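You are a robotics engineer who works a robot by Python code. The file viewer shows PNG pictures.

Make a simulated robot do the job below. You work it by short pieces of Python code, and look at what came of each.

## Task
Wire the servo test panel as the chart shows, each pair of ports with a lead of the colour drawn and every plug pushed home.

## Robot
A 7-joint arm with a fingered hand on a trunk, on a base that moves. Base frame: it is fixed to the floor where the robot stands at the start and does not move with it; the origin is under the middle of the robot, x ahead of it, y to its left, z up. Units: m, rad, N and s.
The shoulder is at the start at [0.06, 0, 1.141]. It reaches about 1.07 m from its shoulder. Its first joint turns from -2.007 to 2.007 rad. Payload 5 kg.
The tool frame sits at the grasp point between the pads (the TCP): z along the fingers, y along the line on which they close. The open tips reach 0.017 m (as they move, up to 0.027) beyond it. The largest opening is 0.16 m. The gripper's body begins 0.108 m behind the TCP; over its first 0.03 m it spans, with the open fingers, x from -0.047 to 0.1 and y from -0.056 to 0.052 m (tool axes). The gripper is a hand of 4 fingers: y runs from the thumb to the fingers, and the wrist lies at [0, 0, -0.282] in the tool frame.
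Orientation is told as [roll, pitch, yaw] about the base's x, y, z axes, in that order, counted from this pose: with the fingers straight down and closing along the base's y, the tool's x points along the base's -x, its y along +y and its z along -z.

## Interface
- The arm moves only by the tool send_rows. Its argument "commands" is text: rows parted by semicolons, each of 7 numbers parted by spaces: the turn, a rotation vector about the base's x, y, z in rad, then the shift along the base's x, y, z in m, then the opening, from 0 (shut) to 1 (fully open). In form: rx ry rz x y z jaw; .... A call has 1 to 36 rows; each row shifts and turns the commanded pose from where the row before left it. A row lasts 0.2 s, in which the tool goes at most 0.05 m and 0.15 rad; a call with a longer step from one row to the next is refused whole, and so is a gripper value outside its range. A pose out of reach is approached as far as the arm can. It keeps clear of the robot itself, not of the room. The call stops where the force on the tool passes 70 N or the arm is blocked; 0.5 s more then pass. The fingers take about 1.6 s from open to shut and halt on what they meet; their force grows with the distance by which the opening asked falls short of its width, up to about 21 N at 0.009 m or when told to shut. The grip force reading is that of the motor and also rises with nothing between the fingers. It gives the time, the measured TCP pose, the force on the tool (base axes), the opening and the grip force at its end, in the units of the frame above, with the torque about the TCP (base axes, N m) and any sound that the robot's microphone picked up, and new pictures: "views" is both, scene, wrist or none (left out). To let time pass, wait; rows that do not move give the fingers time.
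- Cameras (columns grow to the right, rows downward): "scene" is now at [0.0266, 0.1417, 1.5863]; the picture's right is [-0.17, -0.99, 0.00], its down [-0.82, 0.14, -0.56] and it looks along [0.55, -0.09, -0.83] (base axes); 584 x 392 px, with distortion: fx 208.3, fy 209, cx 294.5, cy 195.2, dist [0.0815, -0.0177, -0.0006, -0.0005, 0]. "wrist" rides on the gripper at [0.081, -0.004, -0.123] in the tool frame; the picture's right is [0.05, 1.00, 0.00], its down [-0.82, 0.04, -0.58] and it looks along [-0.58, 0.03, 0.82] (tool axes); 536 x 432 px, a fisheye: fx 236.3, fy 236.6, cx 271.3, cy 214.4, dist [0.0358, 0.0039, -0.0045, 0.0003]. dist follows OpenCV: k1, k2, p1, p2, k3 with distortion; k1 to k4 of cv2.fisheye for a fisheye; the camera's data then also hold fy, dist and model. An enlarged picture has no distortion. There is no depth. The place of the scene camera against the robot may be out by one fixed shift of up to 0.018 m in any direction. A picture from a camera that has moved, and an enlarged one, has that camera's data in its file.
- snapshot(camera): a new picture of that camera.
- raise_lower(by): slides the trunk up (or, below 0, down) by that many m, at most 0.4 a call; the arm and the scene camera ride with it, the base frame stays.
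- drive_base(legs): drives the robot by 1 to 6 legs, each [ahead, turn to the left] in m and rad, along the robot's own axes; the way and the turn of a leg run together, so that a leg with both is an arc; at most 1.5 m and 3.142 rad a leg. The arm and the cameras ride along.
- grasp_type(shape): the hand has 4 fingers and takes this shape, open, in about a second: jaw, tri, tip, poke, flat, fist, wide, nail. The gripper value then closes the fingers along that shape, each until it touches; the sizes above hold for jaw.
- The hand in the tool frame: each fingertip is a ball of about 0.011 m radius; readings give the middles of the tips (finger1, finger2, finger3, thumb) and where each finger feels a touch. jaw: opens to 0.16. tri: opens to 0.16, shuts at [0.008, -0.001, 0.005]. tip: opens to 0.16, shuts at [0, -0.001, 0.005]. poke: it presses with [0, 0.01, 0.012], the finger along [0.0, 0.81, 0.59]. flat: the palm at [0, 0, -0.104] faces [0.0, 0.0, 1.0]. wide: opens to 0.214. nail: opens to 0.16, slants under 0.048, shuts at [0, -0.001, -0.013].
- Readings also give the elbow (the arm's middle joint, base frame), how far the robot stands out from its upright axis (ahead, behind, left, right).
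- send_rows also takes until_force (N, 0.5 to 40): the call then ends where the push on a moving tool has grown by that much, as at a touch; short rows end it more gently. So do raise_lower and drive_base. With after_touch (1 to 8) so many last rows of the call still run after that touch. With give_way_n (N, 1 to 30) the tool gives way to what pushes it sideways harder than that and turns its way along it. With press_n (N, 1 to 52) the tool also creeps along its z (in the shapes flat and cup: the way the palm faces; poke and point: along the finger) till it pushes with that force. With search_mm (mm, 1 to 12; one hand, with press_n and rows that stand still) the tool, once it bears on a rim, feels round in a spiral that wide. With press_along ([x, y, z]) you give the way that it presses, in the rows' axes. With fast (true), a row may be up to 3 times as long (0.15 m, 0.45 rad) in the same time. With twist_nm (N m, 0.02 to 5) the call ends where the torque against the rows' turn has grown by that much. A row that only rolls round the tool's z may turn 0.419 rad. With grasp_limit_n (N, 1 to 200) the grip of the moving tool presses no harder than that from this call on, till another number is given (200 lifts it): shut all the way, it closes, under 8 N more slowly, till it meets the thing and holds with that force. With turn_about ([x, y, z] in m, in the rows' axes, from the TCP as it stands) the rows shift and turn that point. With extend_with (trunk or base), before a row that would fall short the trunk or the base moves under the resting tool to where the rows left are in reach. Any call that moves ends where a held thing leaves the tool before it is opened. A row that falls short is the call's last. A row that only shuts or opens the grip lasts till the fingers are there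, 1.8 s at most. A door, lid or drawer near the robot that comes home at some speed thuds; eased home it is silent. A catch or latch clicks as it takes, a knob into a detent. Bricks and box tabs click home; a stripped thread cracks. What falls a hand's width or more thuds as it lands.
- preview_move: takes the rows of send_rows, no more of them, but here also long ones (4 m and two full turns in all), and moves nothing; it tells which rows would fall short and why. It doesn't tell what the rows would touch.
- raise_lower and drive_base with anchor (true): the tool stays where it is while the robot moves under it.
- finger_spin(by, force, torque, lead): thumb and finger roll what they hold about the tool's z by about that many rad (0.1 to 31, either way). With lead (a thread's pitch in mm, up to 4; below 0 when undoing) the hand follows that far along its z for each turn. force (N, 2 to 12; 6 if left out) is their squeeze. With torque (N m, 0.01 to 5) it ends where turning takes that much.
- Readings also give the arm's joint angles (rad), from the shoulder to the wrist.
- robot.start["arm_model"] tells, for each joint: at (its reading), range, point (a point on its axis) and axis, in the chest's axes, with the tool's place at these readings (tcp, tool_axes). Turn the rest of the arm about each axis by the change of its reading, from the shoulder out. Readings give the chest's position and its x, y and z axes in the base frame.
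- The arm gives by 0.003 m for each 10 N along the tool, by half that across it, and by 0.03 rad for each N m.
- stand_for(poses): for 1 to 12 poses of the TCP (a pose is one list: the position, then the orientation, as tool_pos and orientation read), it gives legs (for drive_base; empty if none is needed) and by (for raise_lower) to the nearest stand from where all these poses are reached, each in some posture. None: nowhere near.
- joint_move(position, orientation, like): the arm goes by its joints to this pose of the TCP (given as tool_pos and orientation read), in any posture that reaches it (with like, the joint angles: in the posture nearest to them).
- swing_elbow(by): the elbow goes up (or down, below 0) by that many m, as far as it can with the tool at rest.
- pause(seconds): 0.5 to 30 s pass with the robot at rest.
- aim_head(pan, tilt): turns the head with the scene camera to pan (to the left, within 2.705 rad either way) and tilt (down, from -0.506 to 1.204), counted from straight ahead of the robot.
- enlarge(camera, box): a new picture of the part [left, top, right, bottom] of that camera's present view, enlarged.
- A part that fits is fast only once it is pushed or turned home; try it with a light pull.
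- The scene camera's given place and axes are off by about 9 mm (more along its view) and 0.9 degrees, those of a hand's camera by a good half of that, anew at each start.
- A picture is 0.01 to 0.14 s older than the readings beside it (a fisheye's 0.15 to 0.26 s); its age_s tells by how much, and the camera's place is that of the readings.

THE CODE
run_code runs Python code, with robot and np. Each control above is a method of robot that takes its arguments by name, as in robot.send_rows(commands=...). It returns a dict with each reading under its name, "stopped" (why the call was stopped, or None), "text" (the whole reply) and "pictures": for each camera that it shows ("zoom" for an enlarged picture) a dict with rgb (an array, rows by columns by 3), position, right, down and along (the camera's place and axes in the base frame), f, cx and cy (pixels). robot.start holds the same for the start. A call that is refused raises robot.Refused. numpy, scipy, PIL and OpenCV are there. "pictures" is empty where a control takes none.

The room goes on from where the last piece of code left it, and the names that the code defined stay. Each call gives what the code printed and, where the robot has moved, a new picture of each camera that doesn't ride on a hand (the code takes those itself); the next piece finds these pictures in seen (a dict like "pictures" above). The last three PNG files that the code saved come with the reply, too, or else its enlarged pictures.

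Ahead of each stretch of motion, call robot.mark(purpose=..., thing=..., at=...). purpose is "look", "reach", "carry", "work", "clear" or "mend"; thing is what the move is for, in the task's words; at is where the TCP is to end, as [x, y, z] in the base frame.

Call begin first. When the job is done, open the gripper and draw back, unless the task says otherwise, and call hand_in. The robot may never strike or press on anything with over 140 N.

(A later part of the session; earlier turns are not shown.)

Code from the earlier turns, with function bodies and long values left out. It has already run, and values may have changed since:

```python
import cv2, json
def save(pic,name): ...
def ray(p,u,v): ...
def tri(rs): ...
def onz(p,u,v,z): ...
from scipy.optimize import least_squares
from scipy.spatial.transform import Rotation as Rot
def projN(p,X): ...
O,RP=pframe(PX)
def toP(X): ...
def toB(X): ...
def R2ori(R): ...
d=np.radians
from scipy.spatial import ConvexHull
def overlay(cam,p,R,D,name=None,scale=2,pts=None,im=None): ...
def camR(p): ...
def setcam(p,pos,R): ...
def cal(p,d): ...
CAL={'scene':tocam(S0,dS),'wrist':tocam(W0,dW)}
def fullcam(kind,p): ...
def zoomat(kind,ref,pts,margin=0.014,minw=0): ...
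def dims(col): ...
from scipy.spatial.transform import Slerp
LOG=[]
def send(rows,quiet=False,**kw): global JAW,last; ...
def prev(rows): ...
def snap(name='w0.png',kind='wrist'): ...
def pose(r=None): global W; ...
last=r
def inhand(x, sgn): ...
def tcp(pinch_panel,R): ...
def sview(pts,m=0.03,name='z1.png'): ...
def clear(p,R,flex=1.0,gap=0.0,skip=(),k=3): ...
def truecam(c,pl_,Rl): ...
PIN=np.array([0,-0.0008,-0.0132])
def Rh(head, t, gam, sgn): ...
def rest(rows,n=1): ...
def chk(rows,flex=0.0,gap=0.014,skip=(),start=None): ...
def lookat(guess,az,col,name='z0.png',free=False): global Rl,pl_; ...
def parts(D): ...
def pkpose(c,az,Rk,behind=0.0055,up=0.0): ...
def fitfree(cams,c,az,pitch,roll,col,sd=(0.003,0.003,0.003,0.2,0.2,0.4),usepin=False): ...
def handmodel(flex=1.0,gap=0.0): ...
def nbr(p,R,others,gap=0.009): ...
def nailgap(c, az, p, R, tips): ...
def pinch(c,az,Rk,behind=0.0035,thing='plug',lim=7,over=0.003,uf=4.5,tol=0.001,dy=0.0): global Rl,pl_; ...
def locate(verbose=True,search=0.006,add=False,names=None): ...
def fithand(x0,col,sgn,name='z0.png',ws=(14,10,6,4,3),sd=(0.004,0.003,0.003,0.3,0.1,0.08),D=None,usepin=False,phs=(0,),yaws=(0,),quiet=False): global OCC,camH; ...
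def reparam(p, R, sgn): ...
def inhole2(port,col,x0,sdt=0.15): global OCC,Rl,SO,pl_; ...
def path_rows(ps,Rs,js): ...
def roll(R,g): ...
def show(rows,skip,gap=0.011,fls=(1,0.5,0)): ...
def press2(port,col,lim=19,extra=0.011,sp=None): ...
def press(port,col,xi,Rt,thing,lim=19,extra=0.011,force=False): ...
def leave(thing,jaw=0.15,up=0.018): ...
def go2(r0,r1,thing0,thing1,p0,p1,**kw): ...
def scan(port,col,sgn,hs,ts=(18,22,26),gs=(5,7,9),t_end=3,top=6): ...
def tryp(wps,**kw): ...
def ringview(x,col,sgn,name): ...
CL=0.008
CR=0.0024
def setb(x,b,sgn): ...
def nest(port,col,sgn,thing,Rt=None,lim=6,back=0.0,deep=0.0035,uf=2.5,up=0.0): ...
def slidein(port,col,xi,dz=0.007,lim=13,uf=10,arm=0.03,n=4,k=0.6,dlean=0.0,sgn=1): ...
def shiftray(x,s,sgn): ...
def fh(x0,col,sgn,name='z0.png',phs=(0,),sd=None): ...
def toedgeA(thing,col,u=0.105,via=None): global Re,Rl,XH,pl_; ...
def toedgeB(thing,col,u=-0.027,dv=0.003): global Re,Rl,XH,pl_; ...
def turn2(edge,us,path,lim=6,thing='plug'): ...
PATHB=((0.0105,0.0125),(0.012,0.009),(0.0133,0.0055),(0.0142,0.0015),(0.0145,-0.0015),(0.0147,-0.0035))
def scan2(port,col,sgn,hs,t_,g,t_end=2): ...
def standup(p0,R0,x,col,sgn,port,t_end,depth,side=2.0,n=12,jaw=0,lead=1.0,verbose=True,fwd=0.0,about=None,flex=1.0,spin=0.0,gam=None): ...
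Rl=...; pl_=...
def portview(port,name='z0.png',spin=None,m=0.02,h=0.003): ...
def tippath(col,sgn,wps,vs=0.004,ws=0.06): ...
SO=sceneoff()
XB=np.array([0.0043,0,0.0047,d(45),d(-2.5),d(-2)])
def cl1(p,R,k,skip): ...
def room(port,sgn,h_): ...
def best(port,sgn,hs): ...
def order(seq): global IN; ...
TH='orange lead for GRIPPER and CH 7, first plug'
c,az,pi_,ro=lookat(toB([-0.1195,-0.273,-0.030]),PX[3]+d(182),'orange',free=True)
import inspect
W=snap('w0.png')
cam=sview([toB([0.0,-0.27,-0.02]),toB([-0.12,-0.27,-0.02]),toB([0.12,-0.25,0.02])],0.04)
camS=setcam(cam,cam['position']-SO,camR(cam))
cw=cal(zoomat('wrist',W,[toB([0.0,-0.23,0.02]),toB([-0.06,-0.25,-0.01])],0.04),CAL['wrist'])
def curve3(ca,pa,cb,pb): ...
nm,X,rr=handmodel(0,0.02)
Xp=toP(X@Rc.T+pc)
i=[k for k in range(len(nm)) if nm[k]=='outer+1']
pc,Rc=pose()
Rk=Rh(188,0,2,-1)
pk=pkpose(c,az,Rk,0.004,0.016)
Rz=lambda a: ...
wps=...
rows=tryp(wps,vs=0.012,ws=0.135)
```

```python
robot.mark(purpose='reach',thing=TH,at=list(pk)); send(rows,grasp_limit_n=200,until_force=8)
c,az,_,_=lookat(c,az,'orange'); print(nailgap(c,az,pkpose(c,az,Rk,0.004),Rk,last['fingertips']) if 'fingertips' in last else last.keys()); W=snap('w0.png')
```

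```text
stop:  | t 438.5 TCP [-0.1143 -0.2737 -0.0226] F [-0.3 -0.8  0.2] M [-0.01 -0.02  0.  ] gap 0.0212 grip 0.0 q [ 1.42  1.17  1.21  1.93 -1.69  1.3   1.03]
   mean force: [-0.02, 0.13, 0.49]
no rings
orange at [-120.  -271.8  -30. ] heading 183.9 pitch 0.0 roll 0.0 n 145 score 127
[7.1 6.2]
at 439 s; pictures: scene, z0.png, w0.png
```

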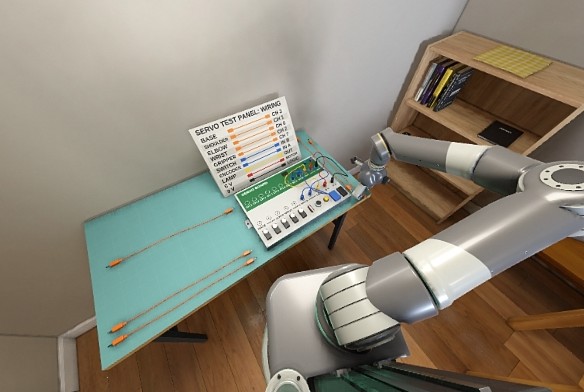

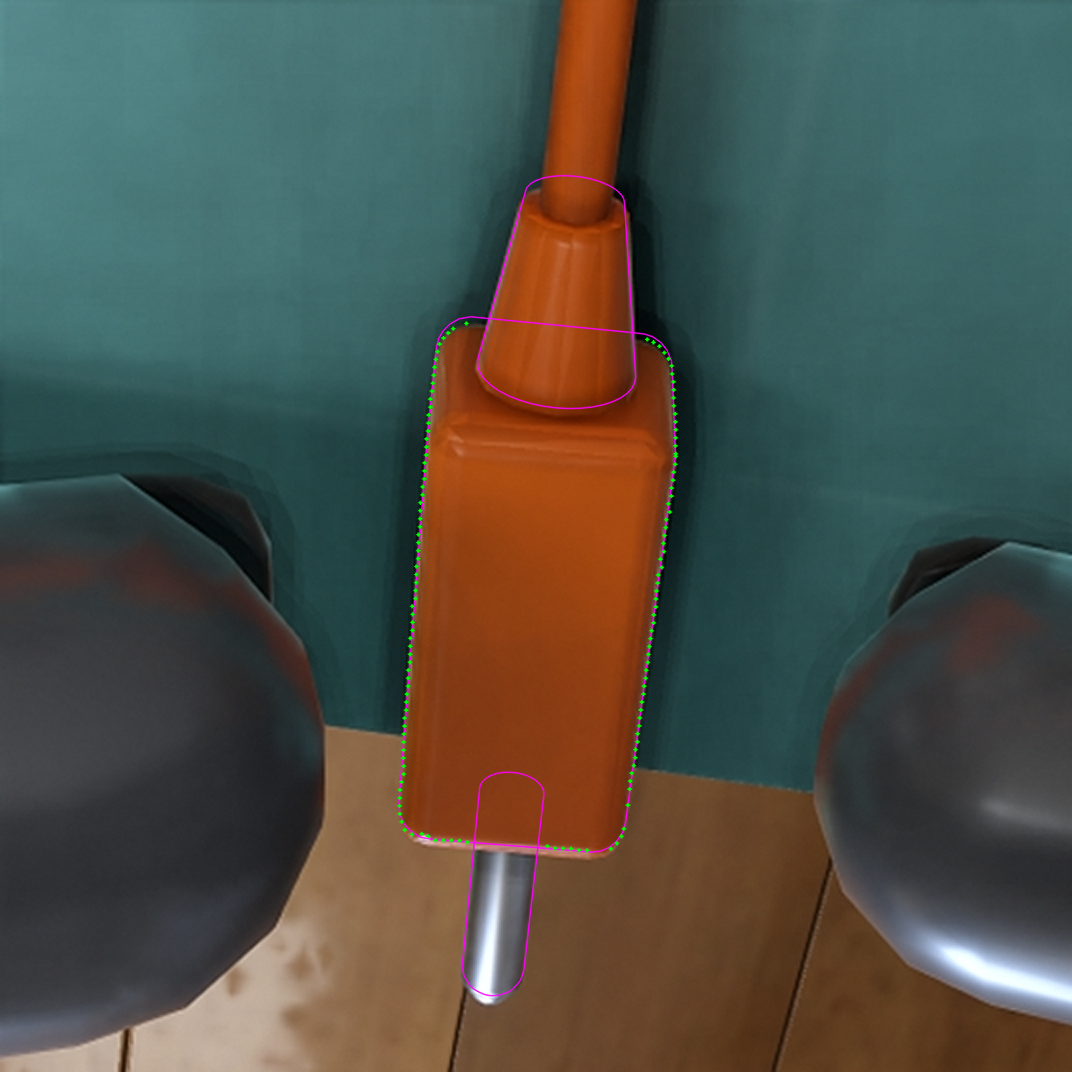

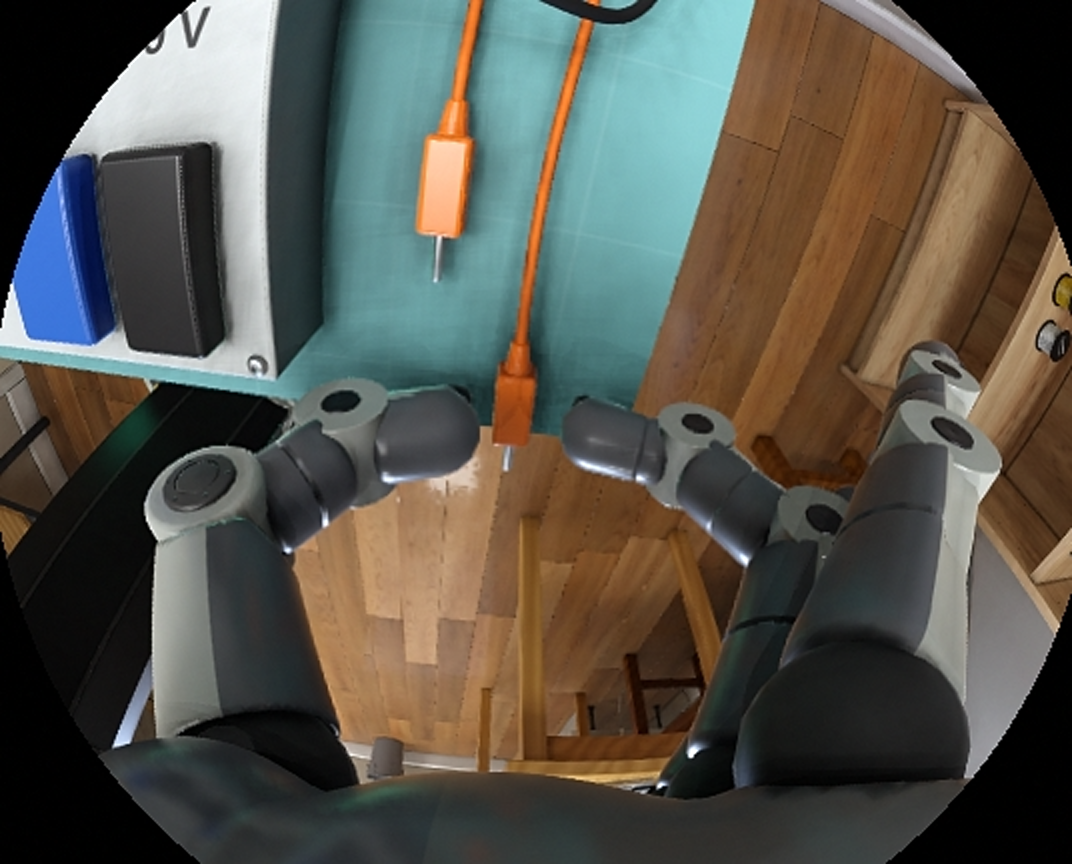

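```python
cam=truecam(cal(zoomat('wrist',W,[c],0.03),CAL['wrist']),pl_,Rl)
x=fitfree([cam],c,az,0,0,'orange',sd=(0.003,0.003,0.004,0.2,0.002,0.002))
zt=toB([0,0,-0.036])[2]
for q in ((335,728),(395,735),(650,770),(800,790)): print((toP(onz(cam,q[0]/2,q[1]/2,zt))*1000).round(1))
Rk=Rh(187,0,2,-1); print([(a,float(b)) for a,b in clear(pkpose(c,az,Rk,0.004),Rk,0,0.011,k=4)])
```

```text
orange at [-120.1 -271.7  -30.2] heading 183.9 pitch 0.0 roll 0.0 [148]
[-135.4 -260.9  -36. ]
[-135.3 -264.3  -36. ]
[-135.3 -278.8  -36. ]
[-135.2 -287.5  -36. ]
[('nail/table', -1.2), ('finger/table', -0.0), ('thumb/table', 0.3), ('thumb/panel', 6.9)]
at 439 s; pictures: z0.png
```

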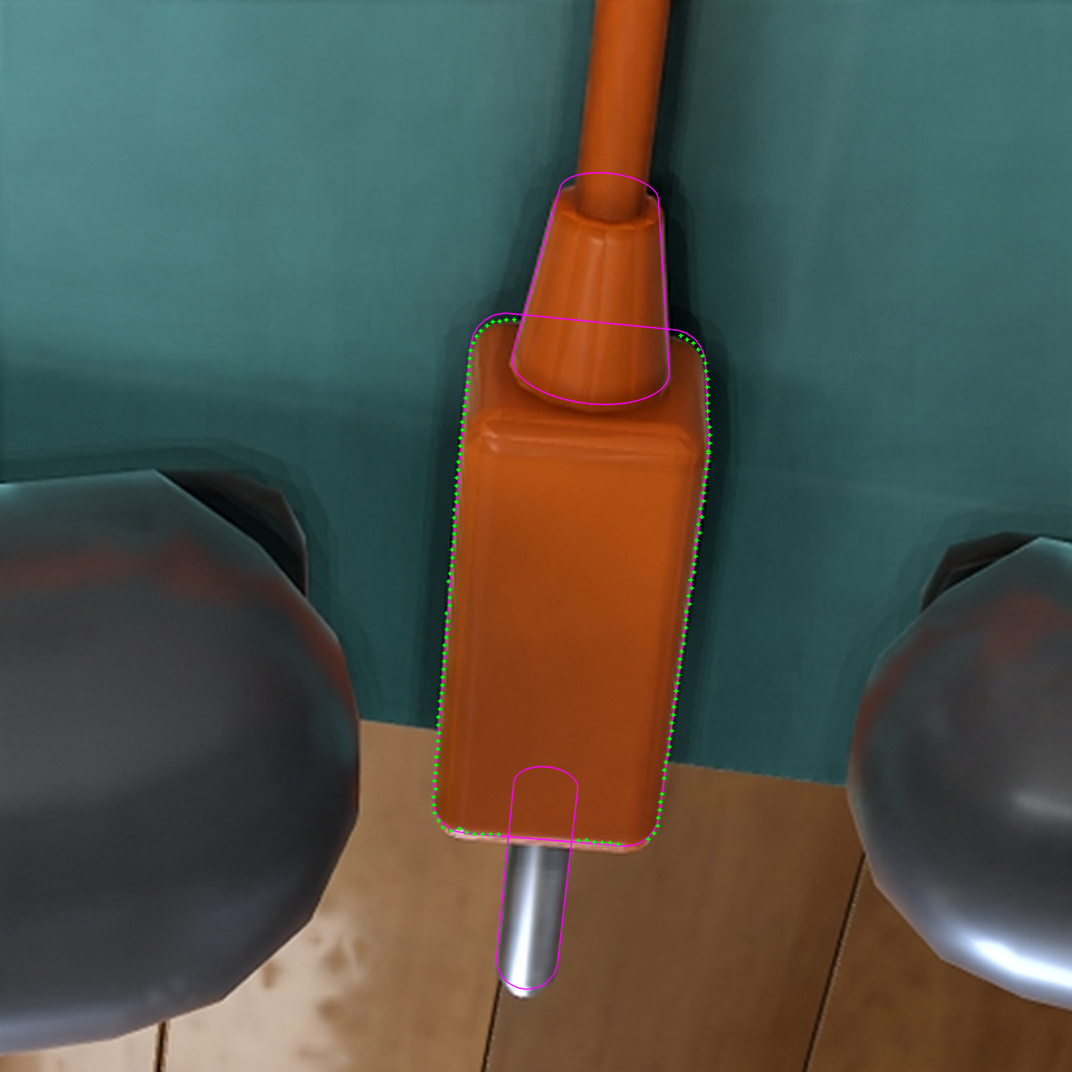

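```python
ok=pinch(c,az,Rk,0.0037,TH)
if ok:
    XH=fithand([0.004,0,0.0052,0,d(-3),0],'orange',-1,name='z0.png'); pl_,Rl=locate(); print(toP(pl_+Rl@PIN)); W=snap('w0.png')
```

```text
stop: stopped in row 7: the force on the tool changed by as much as was aske | t 440.6 TCP [-0.1136 -0.2719 -0.0383] F [ 0.  -0.3  2.3] M [ 0.03 -0.02  0.  ] gap 0.0215 grip 0.0 q [ 1.41  1.19  1.18  1.93 -1.7   1.28  1.07]
   touch: [-, -, -, [0.0001, -0.0238, -0.0014]]
above the aim by -0.6 mm
stop:  | t 442.7 TCP [-0.1146 -0.2721 -0.0391] F [-1.1  0.7  5.3] M [ 0.07 -0.02 -0.01] gap 0.0086 grip 7.2 q [ 1.4   1.19  1.18  1.93 -1.7   1.28  1.07]
   touch: [-, [0.0005, 0.0049, -0.0114], -, [0.0004, -0.0106, -0.0096]]
in hand: behind 4.8 side -0.1 off 3.3 mm; pivot 3.4 yaw -2.1 roll -2.3 deg; n=97 score=79
no rings
[-0.11540442 -0.27074499 -0.02716208]
at 443 s; pictures: scene, z0.png, w0.png
```

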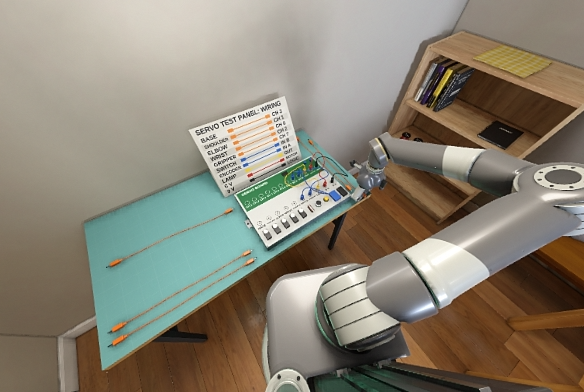

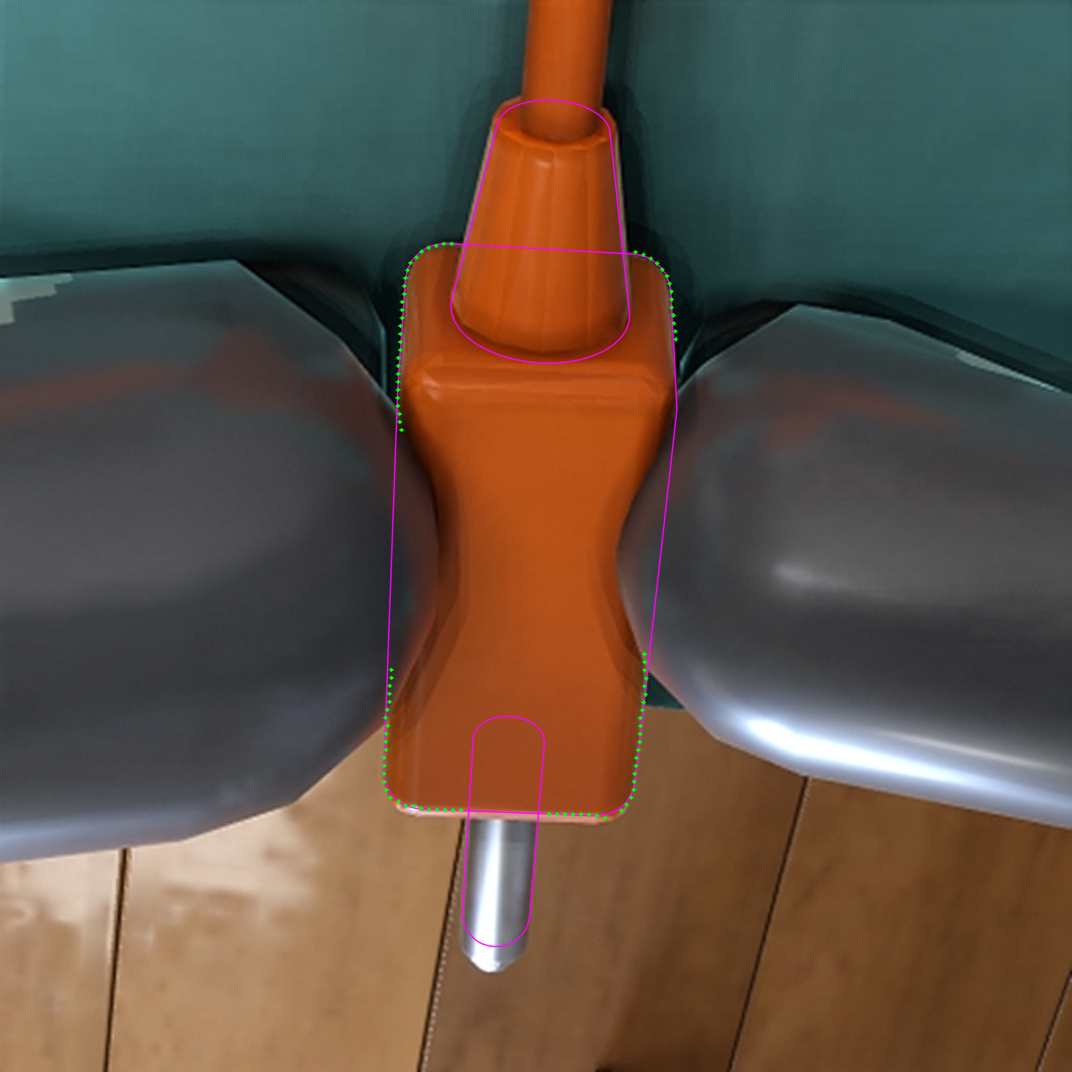

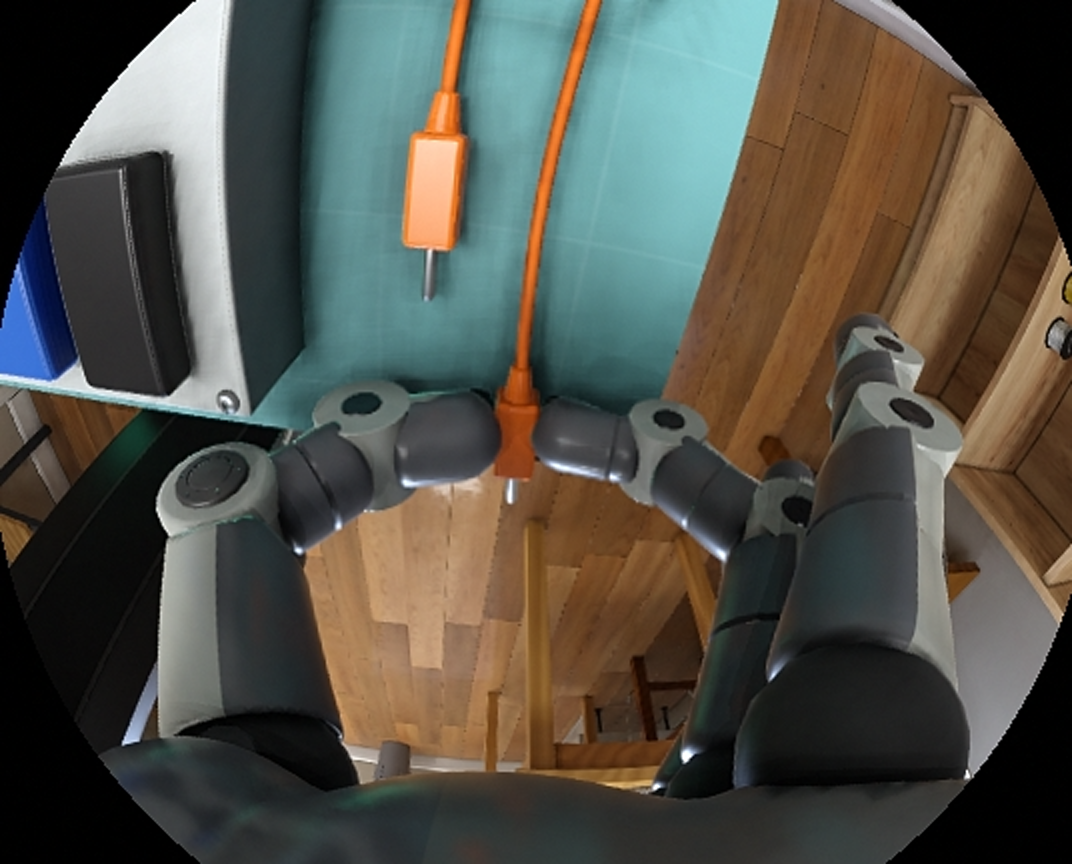

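```python
TE=0.1353; TW=-0.0363
def turnT(Re,v,edge=TE-0.0008,path=PATHB,thing='plug',lim=6,go=True):
    pc,Rc=pose(); pp=toP(pc+Rc@PIN); f=max(0,last['contact_force'][2])*0.0003; pp[2]+=f*0
    pts=[pp,[pp[0]-0.002,pp[1],TW+0.0125],[(pp[0]-edge-0.006)/2,(pp[1]+v)/2,TW+0.0145],[-edge-0.006,v,TW+0.0145]]+[[-edge-o,v,TW+w] for o,w in path]
    sl=Slerp([0,1],Rot.from_matrix(np.array([Rc,Re]))); Rs=sl(np.minimum(1,np.array([0,0.1,0.6,1]+[1]*len(path)))).as_matrix()
    ps=[tcp(np.array(q),R) for q,R in zip(pts,Rs)]; rows=path_rows(ps,Rs,np.zeros(len(ps)-1)); rows[0,5]+=f; rows=rest(rows,2); chk(rows,flex=1,gap=0,start=(pc-[0,0,f],Rc))
    if not go: return rows
    robot.mark(purpose='work',thing=thing,at=list(ps[-1])); return send(rows,grasp_limit_n=lim,until_force=8)
Re=Rh(182,0,2,-1); rows=turnT(Re,-0.272,go=False); print((rows[:,3:6]@RP*1000).round(1)); prev(rows)
```

```text
n 11 clear [('nail/table', -0.8), ('nail/table', 1.3), ('finger/table', 3.4)] end thumb/table 3.7
[[ -2.   -0.    5. ]
 [-10.6  -0.7   2. ]
 [-12.6  -0.7   0. ]
 [ -4.5  -0.   -2. ]
 [ -1.5   0.   -3.5]
 [ -1.3   0.   -3.5]
 [ -0.9  -0.   -4. ]
 [ -0.3   0.   -3. ]
 [ -0.2   0.   -2. ]
 [  0.    0.    0. ]
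 [  0.    0.    0. ]]
every row is in reach
fingertips at the last pose, as now bent (base frame): [[0.61, -0.567, 0.808], [0.554, -0.488, 0.818], [0.55, -0.578, 0.806], [0.545, -0.459, 0.819]]
at 443 s; pictures: scene
```

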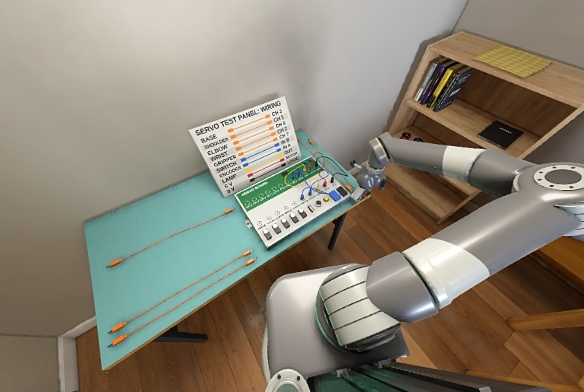

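```python
turnT(Re,-0.272,thing=TH)
x=fithand(XB,'orange',-1,sd=(0.004,0.003,0.003,0.3,0.02,0.04),ws=(14,8,5,3,3),phs=(-10,0,8)); pl_,Rl=locate(); print(toP(pl_+Rl@PIN)); S1=robot.snapshot(camera='scene')['pictures']['scene']; cam=sview([pl_+Rl@PIN],0.04)
```

```text
n 11 clear [('nail/table', -0.8), ('nail/table', 1.3), ('finger/table', 3.4)] end thumb/table 3.7
stop:  | t 445.6 TCP [-0.1509 -0.2759 -0.0519] F [-0.2  1.9  1.2] M [-0.05 -0.06 -0.05] gap 0.0079 grip 5.7 q [ 1.48  1.19  1.16  1.99 -1.74  1.24  1.16]
   mean force: [-0.44, 0.29, 0.58] | touch: [-, [-0.0005, 0.0038, -0.0114], -, [0.001, -0.0081, -0.0115]]
in hand: behind 4.2 side -0.8 off 5.8 mm; pivot 53.2 yaw -2.8 roll -2.0 deg; n=89 score=67
no rings
[-0.14882882 -0.27222067 -0.03768206]
at 446 s; pictures: scene, z0.png, z1.png
```

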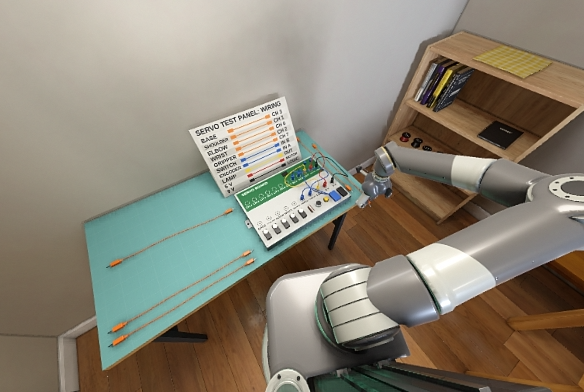

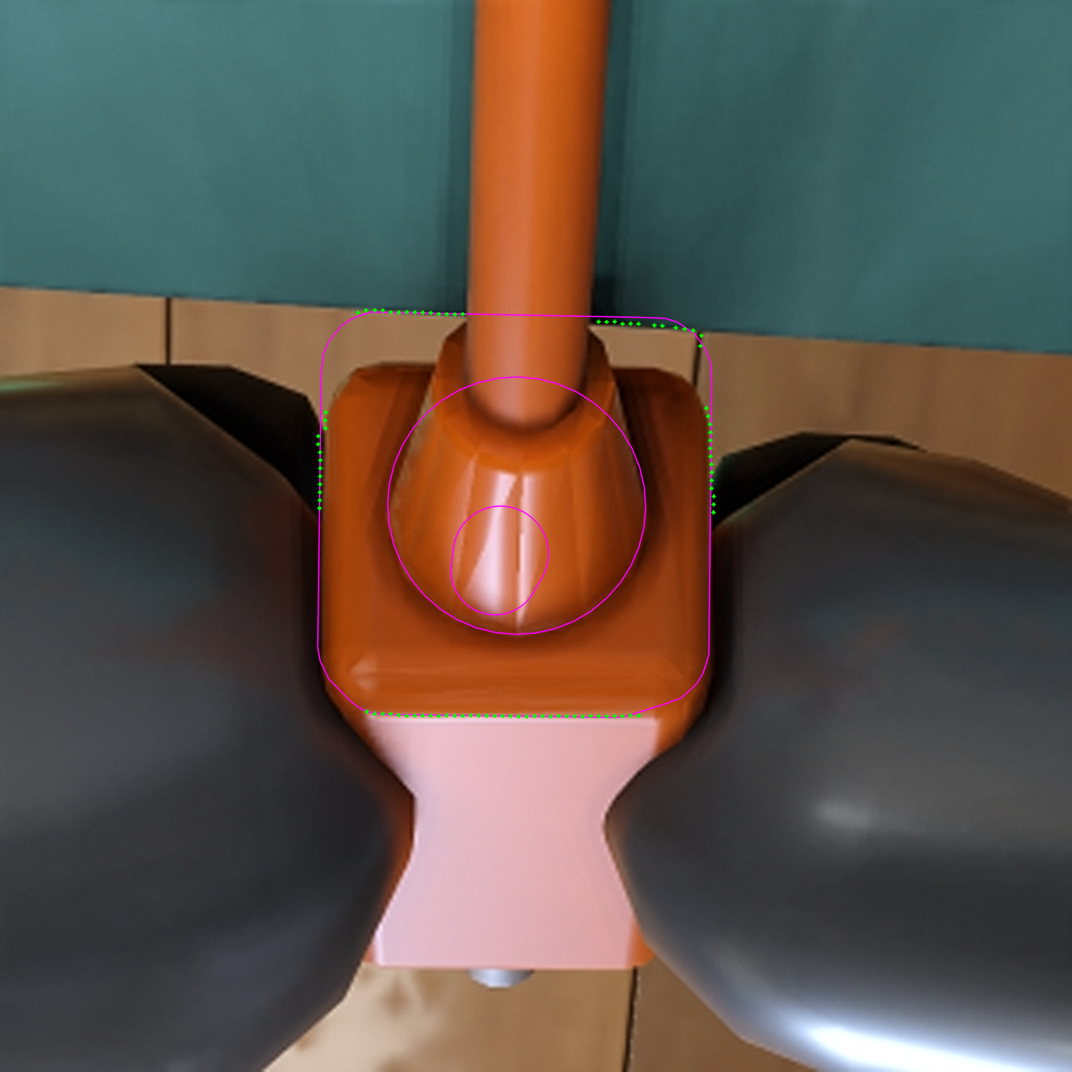

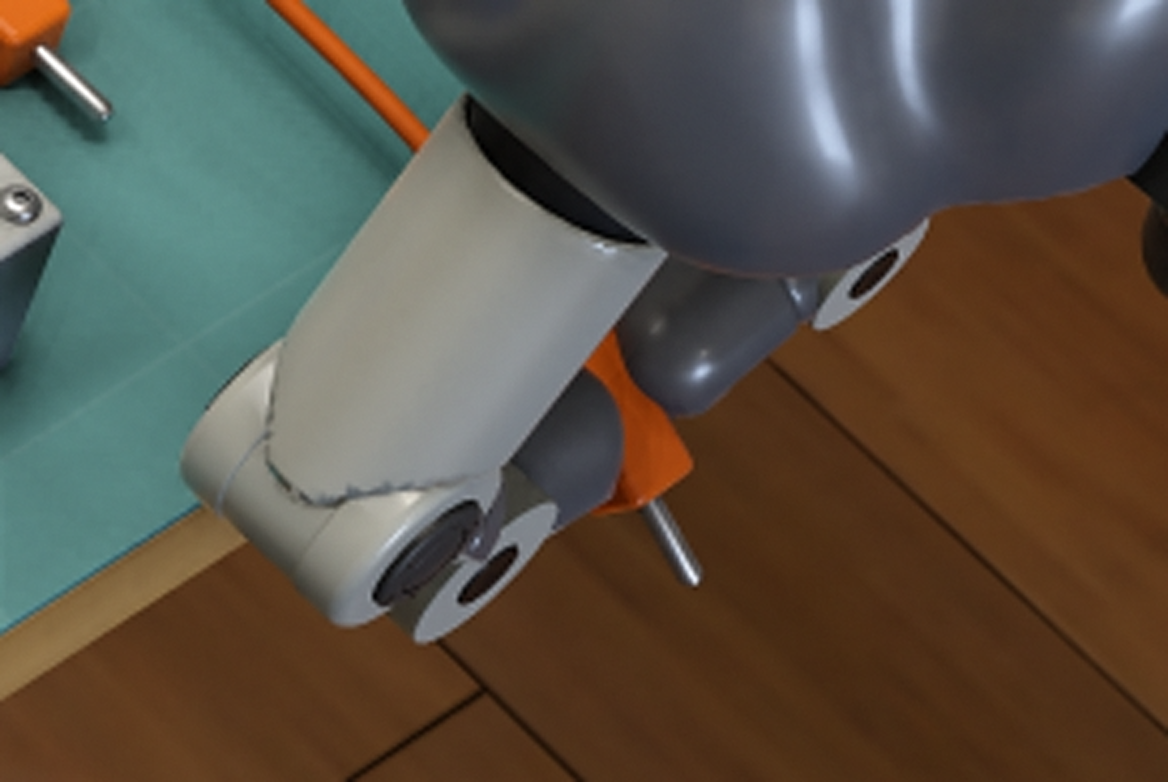

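```python
print(dims('orange'),CL,CR)
```

```text
[0.013, 0.006, 0.006, 0.0018, 0.014, 0.00175, 0.0016] 0.008 0.0024
at 446 s; pictures: none, as the robot has not moved
```

```python
def polyd(u,q):
    V=u[ConvexHull(u).vertices]; A=V; B=np.roll(V,-1,0); e=B-A; n=np.c_[e[:,1],-e[:,0]]/np.linalg.norm(e,axis=1,keepdims=True); return np.max(((q-A)*n).sum(1))
def manfit(x0,col,sgn,pts,cam=None,sd=(0.003,0.002,0.002,0.4,0.06,0.06),name='z0.png',centre=()):
    cam=cam or camH; pc,Rc=pose(); D=dims(col); ps=parts(D); x0=np.array(x0,float)
    def mdl(x): p,R=inhand(x,sgn); return pc+Rc@p,Rc@R,D
    def r(x):
        p,R,_=mdl(x); U=[projN(cam,q@R.T+p) for q in ps]
        o=[polyd(U[k],(np.array([a,b])+0.5)/2-0.5) for k,a,b in pts]
        for l,a,b in centre: o+=list(projN(cam,p+R[:,0]*l)-((np.array([a,b])+0.5)/2-0.5))
        return np.r_[o,(x-x0)/np.array(sd)]
    f=least_squares(r,x0,x_scale=np.array(sd)); x=f.x; overlay(cam,*mdl(x),name=name,pts=[(np.array([a,b])+0.5)/2-0.5 for k,a,b in pts])
    print('in hand: behind %.1f side %.1f off %.1f mm; pivot %.1f yaw %.1f roll %.1f deg'%(*(x[:3]*1000),*np.degrees(x[3:])),f.fun.round(1)); return x
x=manfit([0.005,0,0.004,d(32),d(-2),d(-2)],'orange',-1,[(0,390,366),(0,640,368),(0,322,430),(0,321,500),(0,711,430),(0,713,500),(0,400,966),(0,600,968),(0,364,955),(0,652,955),(1,500,988),(1,473,973),(1,531,973),(2,440,355),(2,610,362)],centre=[(-0.0222,527,397)])
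```

```text
in hand: behind 3.0 side -0.7 off 1.7 mm; pivot 32.0 yaw -1.4 roll -3.1 deg [ 0.3  0.8  1.1  0.9  0.4  0.6 -1.4 -0.5 -3.2 -2.4  3.6  1.   1.3  4.
  3.2 -1.1 -5.3 -0.7 -0.3 -1.1  0.   0.2 -0.3]
at 446 s; pictures: z0.png
```

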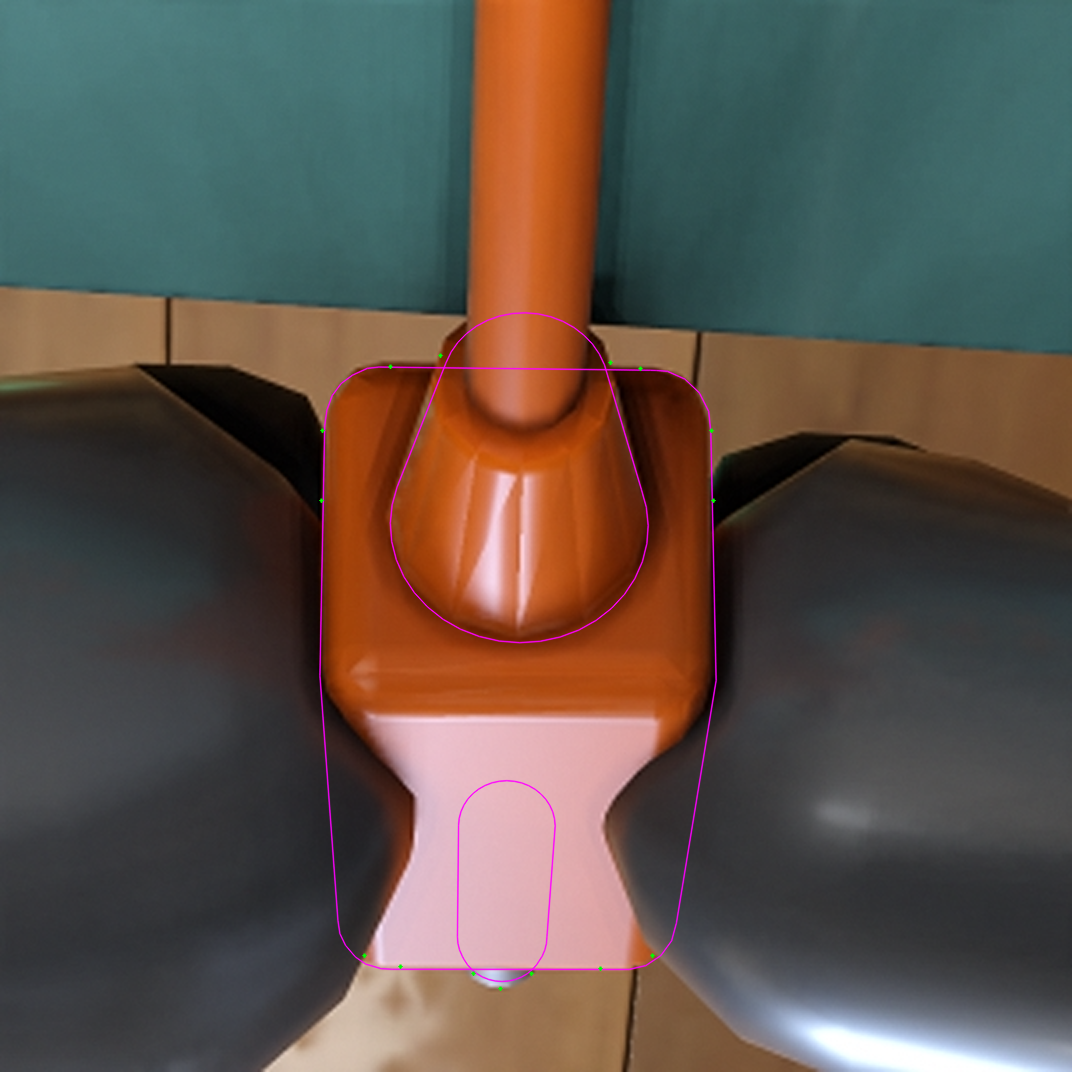

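```python
XH=x
for q in ((100,293),(300,304),(700,331),(1000,349)): print([(toP(onz(camH,q[0]/2,q[1]/2,toB([0,0,w_])[2]))*1000).round(1) for w_ in(-0.036,-0.038)])
print(last['fingertips'],last['text'])
p_,R_=inhand(XH,-1); pc,Rc=pose(); print('pinch',toP(pc+Rc@PIN)*1000,'plug',toP(pc+Rc@p_)*1000,RP.T@Rc@R_[:,0])
for l,t in((-0.013,-0.006),(-0.013,-0.0039),(-0.0222,-0.00235)): print((toP(pc+Rc@(p_+R_@[l,0,t]))*1000).round(1))
for r in LOG[-3:]: print(toP(np.array(r['tool_pos'])),r['orientation'],r['fingertips'])
print(R2ori(Rc),toP(pc))
camS=setcam(cam,cam['position']-SO,camR(cam)); overlay(camS,pc+Rc@p_,Rc@R_,dims('orange'),name='z1.png')
```

```text
[array([-133.7, -258.4,  -36. ]), array([-134.8, -258.2,  -38. ])]
[array([-133.6, -264.3,  -36. ]), array([-134.8, -264.2,  -38. ])]
[array([-133.6, -276.2,  -36. ]), array([-134.8, -276.4,  -38. ])]
[array([-133.6, -285.3,  -36. ]), array([-134.7, -285.6,  -38. ])]
[[0.0299, 0.0951, 0.0034], [0.0003, 0.0125, -0.0131], [-0.0302, 0.0955, 0.0039], [-0.0002, -0.0167, -0.015]] time_s: 445.6
tool_pos: [0.5486, -0.4785, 0.8051]
orientation: [0.037, -0.001, -2.837]
contact_force: [-0.7, 1.8, 1.2]
mean force: [-0.44, 0.29, 0.58]
moment: [-0.03, -0.07, -0.05]
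finger_gap: 0.0079
grasp_force: 5.7
shape: nail
fingertips: [[0.0299, 0.0951, 0.0034], [0.0003, 0.0125, -0.0131], [-0.0302, 0.0955, 0.0039], [-0.0002, -0.0167, -0.015]]
touch: [-, [-0.0005, 0.0038, -0.0114], -, [0.001, -0.0081, -0.0115]]
joint angles: [1.477, 1.19, 1.157, 1.99, -1.738, 1.241, 1.157]
elbow: [0.1982, -0.5033, 1.273]
joints allow a turn about the tool's z of: [1.92, -4.189]
trunk travel left (down, up): [-0.752, 0.238]
robot x, y, heading: [0.1254, -0.1274, -0.156]
stands out: [0.567, 0.302, 0.345, 0.441]
chest position: [0.1297, -0.1275, 1.1439]
chest axes: [[0.9873, -0.159, 0.0], [0.159, 0.9873, 0.0001], [0.0, -0.0001, 1.0]]
head pan, tilt: [-0.169, 0.983]
pinch [-148.82881971 -272.22066907  -37.68206253] plug [-150.50264711 -271.5716727   -40.73031423] [-0.84769254 -0.03015499 -0.52963009]
[-136.3 -270.9  -38.9]
[-137.4 -271.   -37.2]
[-130.4 -270.8  -31. ]
[-0.1135683  -0.27193616 -0.03831148] [0.029, 0.001, -2.754] [[0.0297, 0.125, -0.0141], [0.0002, 0.0206, -0.0113], [-0.0304, 0.1218, -0.0116], [0.0001, -0.0226, -0.0143]]
[-0.11463846 -0.27205765 -0.03911148] [0.029, 0.003, -2.754] [[0.0302, 0.1036, 0.0006], [0.0003, 0.0132, -0.0122], [-0.0298, 0.0975, 0.0036], [0.0004, -0.0187, -0.0144]]
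[-0.15094456 -0.2758991  -0.05191148] [0.037, -0.001, -2.837] [[0.0299, 0.0951, 0.0034], [0.0003, 0.0125, -0.0131], [-0.0302, 0.0955, 0.0039], [-0.0002, -0.0167, -0.015]]
[ 3.66954902e-02 -4.70252300e-04 -2.83311163e+00] [-0.14878236 -0.27350358 -0.05084382]
at 446 s; pictures: z1.png
```

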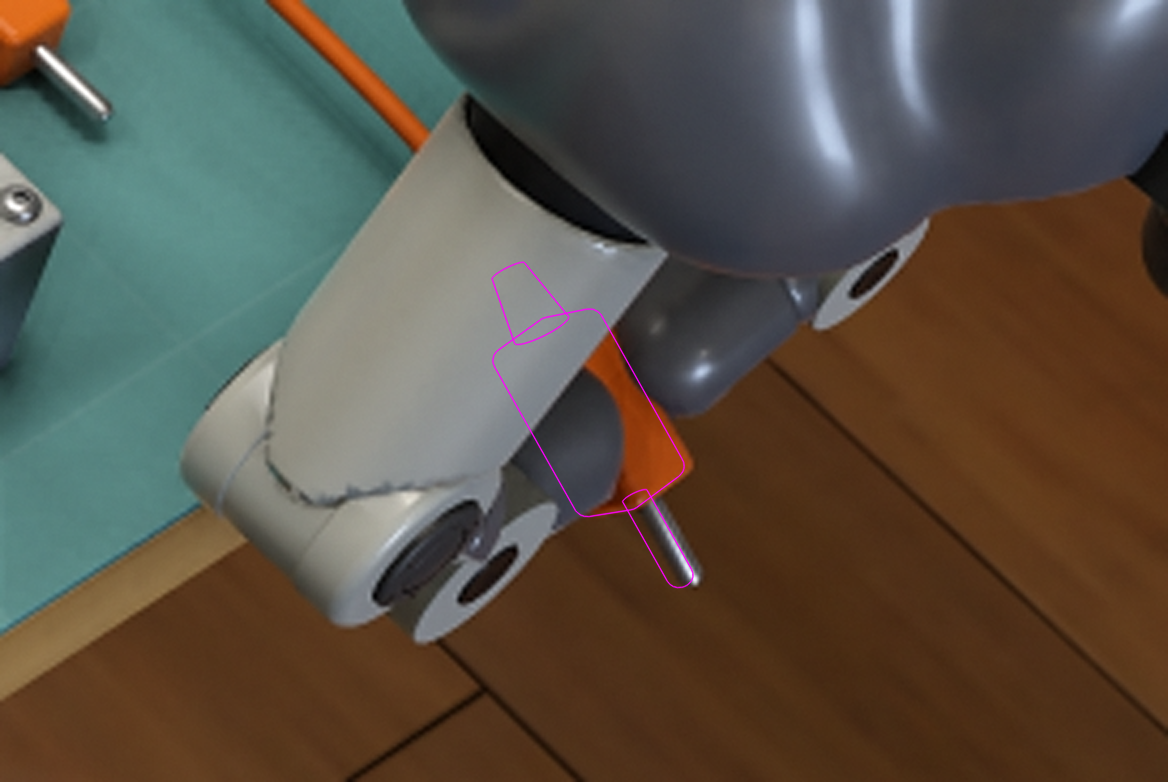

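```python
rows=rest(np.array([np.r_[0,0,0,RP@np.array(q)/1000,0] for q in ((0.6,0,-2),(0.3,0,-2),(0,0,-1.4))]),2)
robot.mark(purpose='work',thing=TH,at=list(pc+rows[:,3:6].sum(0))); send(rows,grasp_limit_n=6,until_force=6)
x0=XH.copy(); x0[3]=d(44); x=fithand(x0,'orange',-1,sd=(0.004,0.003,0.003,0.3,0.02,0.04),ws=(8,5,3,3)); save(cv2.resize(camH['rgb'],None,fx=2,fy=2,interpolation=cv2.INTER_CUBIC),'z2.png')
pl_,Rl=locate(); print(toP(pl_+Rl@PIN)); S1=robot.snapshot(camera='scene')['pictures']['scene']; cam=sview([pl_+Rl@PIN],0.04); print(last['fingertips'])
```

```text
stop:  | t 446.8 TCP [-0.1486 -0.2746 -0.0576] F [ 0.2 -0.4  2. ] M [ 0.01 -0.02  0.01] gap 0.0064 grip 6.1 q [ 1.47  1.2   1.15  1.98 -1.74  1.23  1.16]
   mean force: [-0.22, -0.01, 1.26] | touch: [-, [0.0002, 0.0045, -0.0125], -, [0.0003, -0.0078, -0.012]]
in hand: behind 2.8 side -3.4 off 4.6 mm; pivot 44.4 yaw -0.8 roll -3.0 deg; n=42 score=33
no rings
[-0.14871891 -0.27387033 -0.04320433]
[[0.0299, 0.0951, 0.0034], [-0.0002, 0.0117, -0.0123], [-0.0302, 0.0955, 0.0039], [-0.0002, -0.0167, -0.015]]
at 447 s; pictures: scene, z0.png, z2.png, z1.png
```

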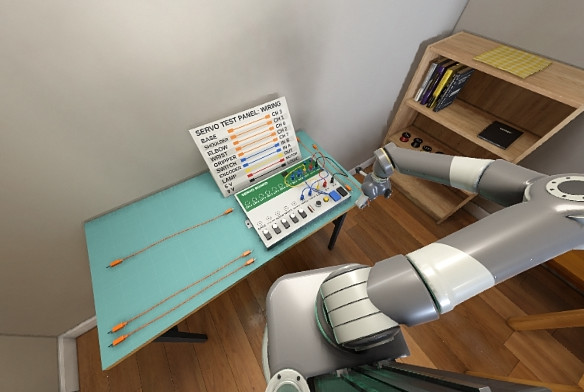

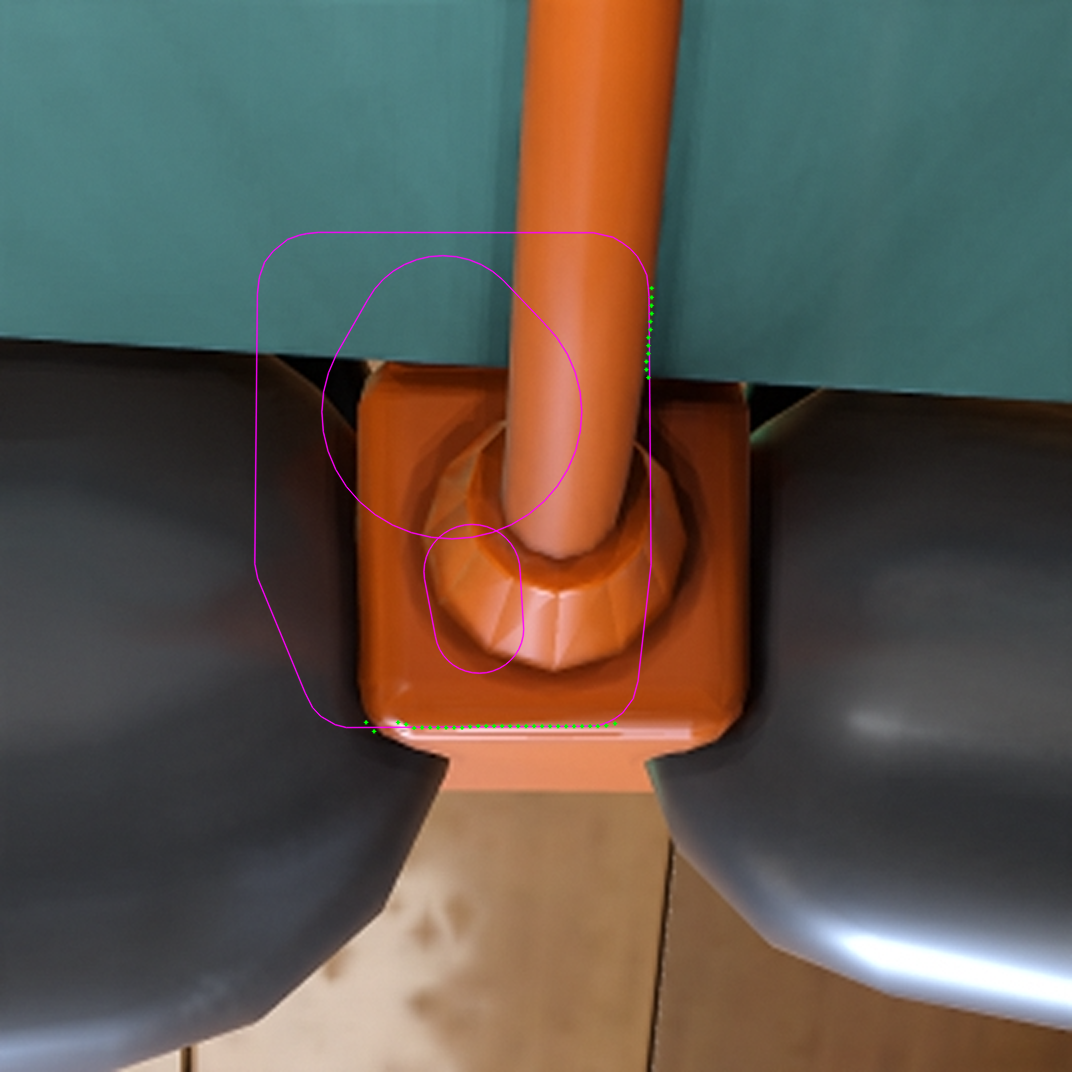

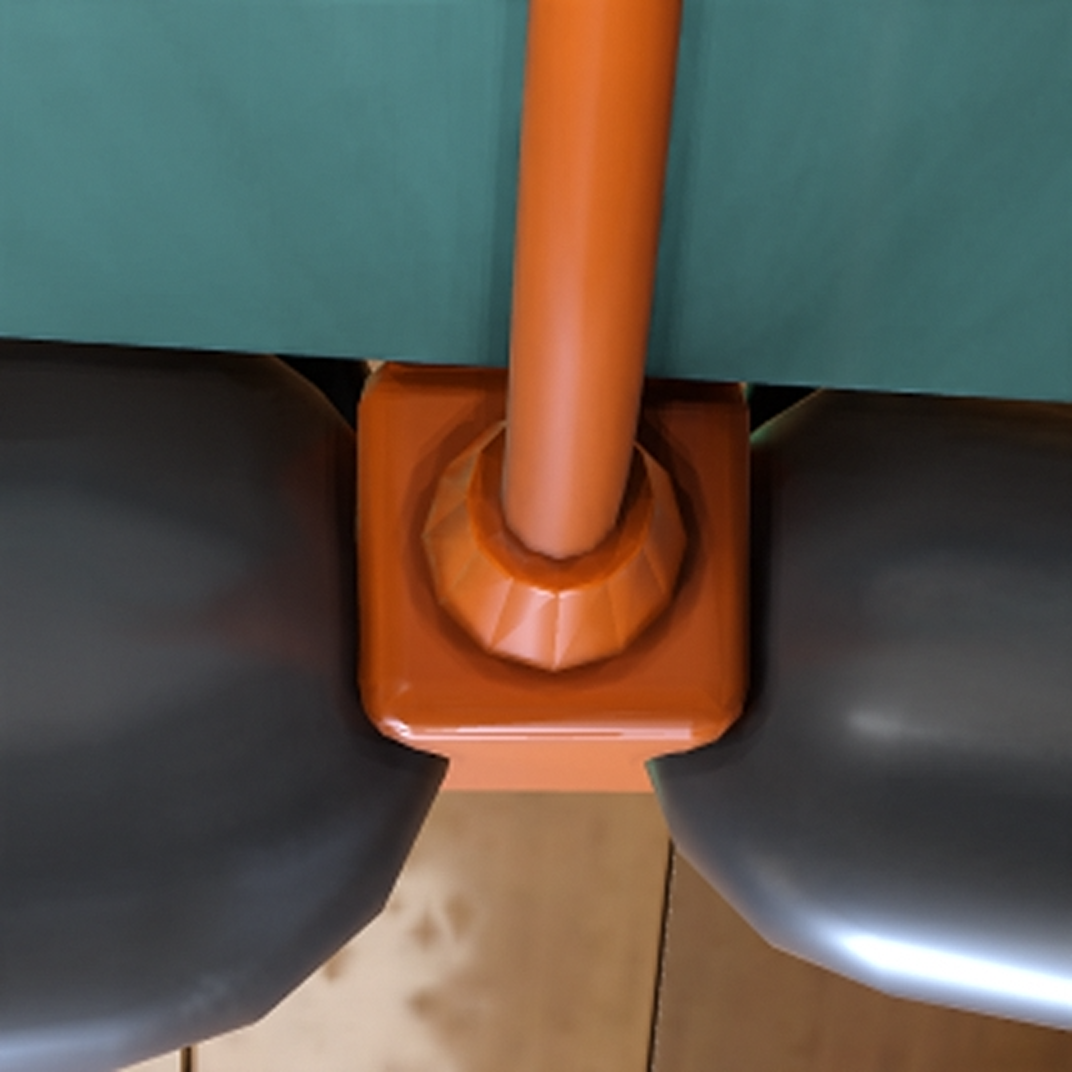

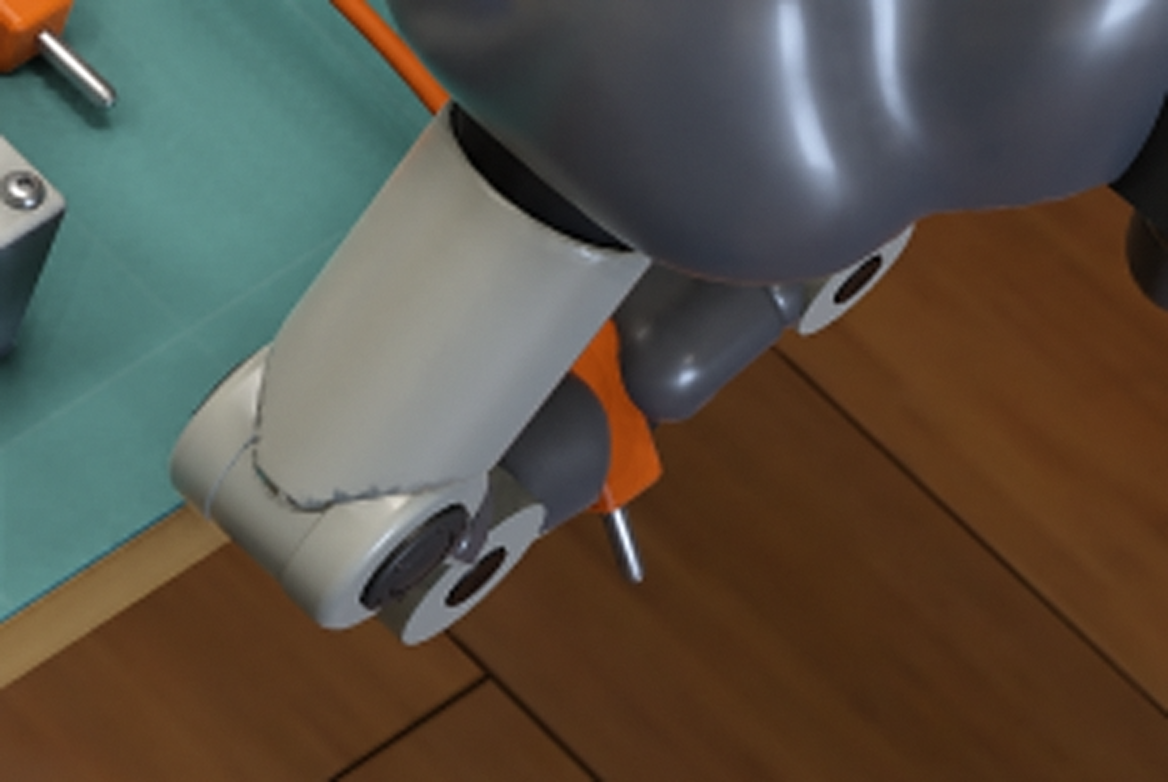

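```python
XH=manfit([0.004,0,0.003,d(46),d(-2),d(-2)],'orange',-1,[(0,358,440),(0,358,520),(0,749,440),(0,749,520),(0,470,790),(0,640,792)],centre=[(-0.021,561,503),(-0.013,556,538)])
ringview(XH,'orange',-1,'z1.png')
S1=snap('s0.png','scene'); cam=sview([toB([0.35,-0.27,-0.03]),toB([-0.1,-0.27,-0.02]),toB([0.12,-0.15,0.02])],0.04,name='z2.png')
```

```text
in hand: behind 3.8 side -0.6 off 1.4 mm; pivot 48.0 yaw -2.3 roll -2.4 deg [ 0.3 -0.2 -0.1 -0.1 -0.2  0.3  0.1 -0.4 -0.4  0.5 -0.1 -0.3 -0.8  0.1
 -0.1 -0.1]
at 447 s; pictures: z1.png, s0.png, z2.png
```

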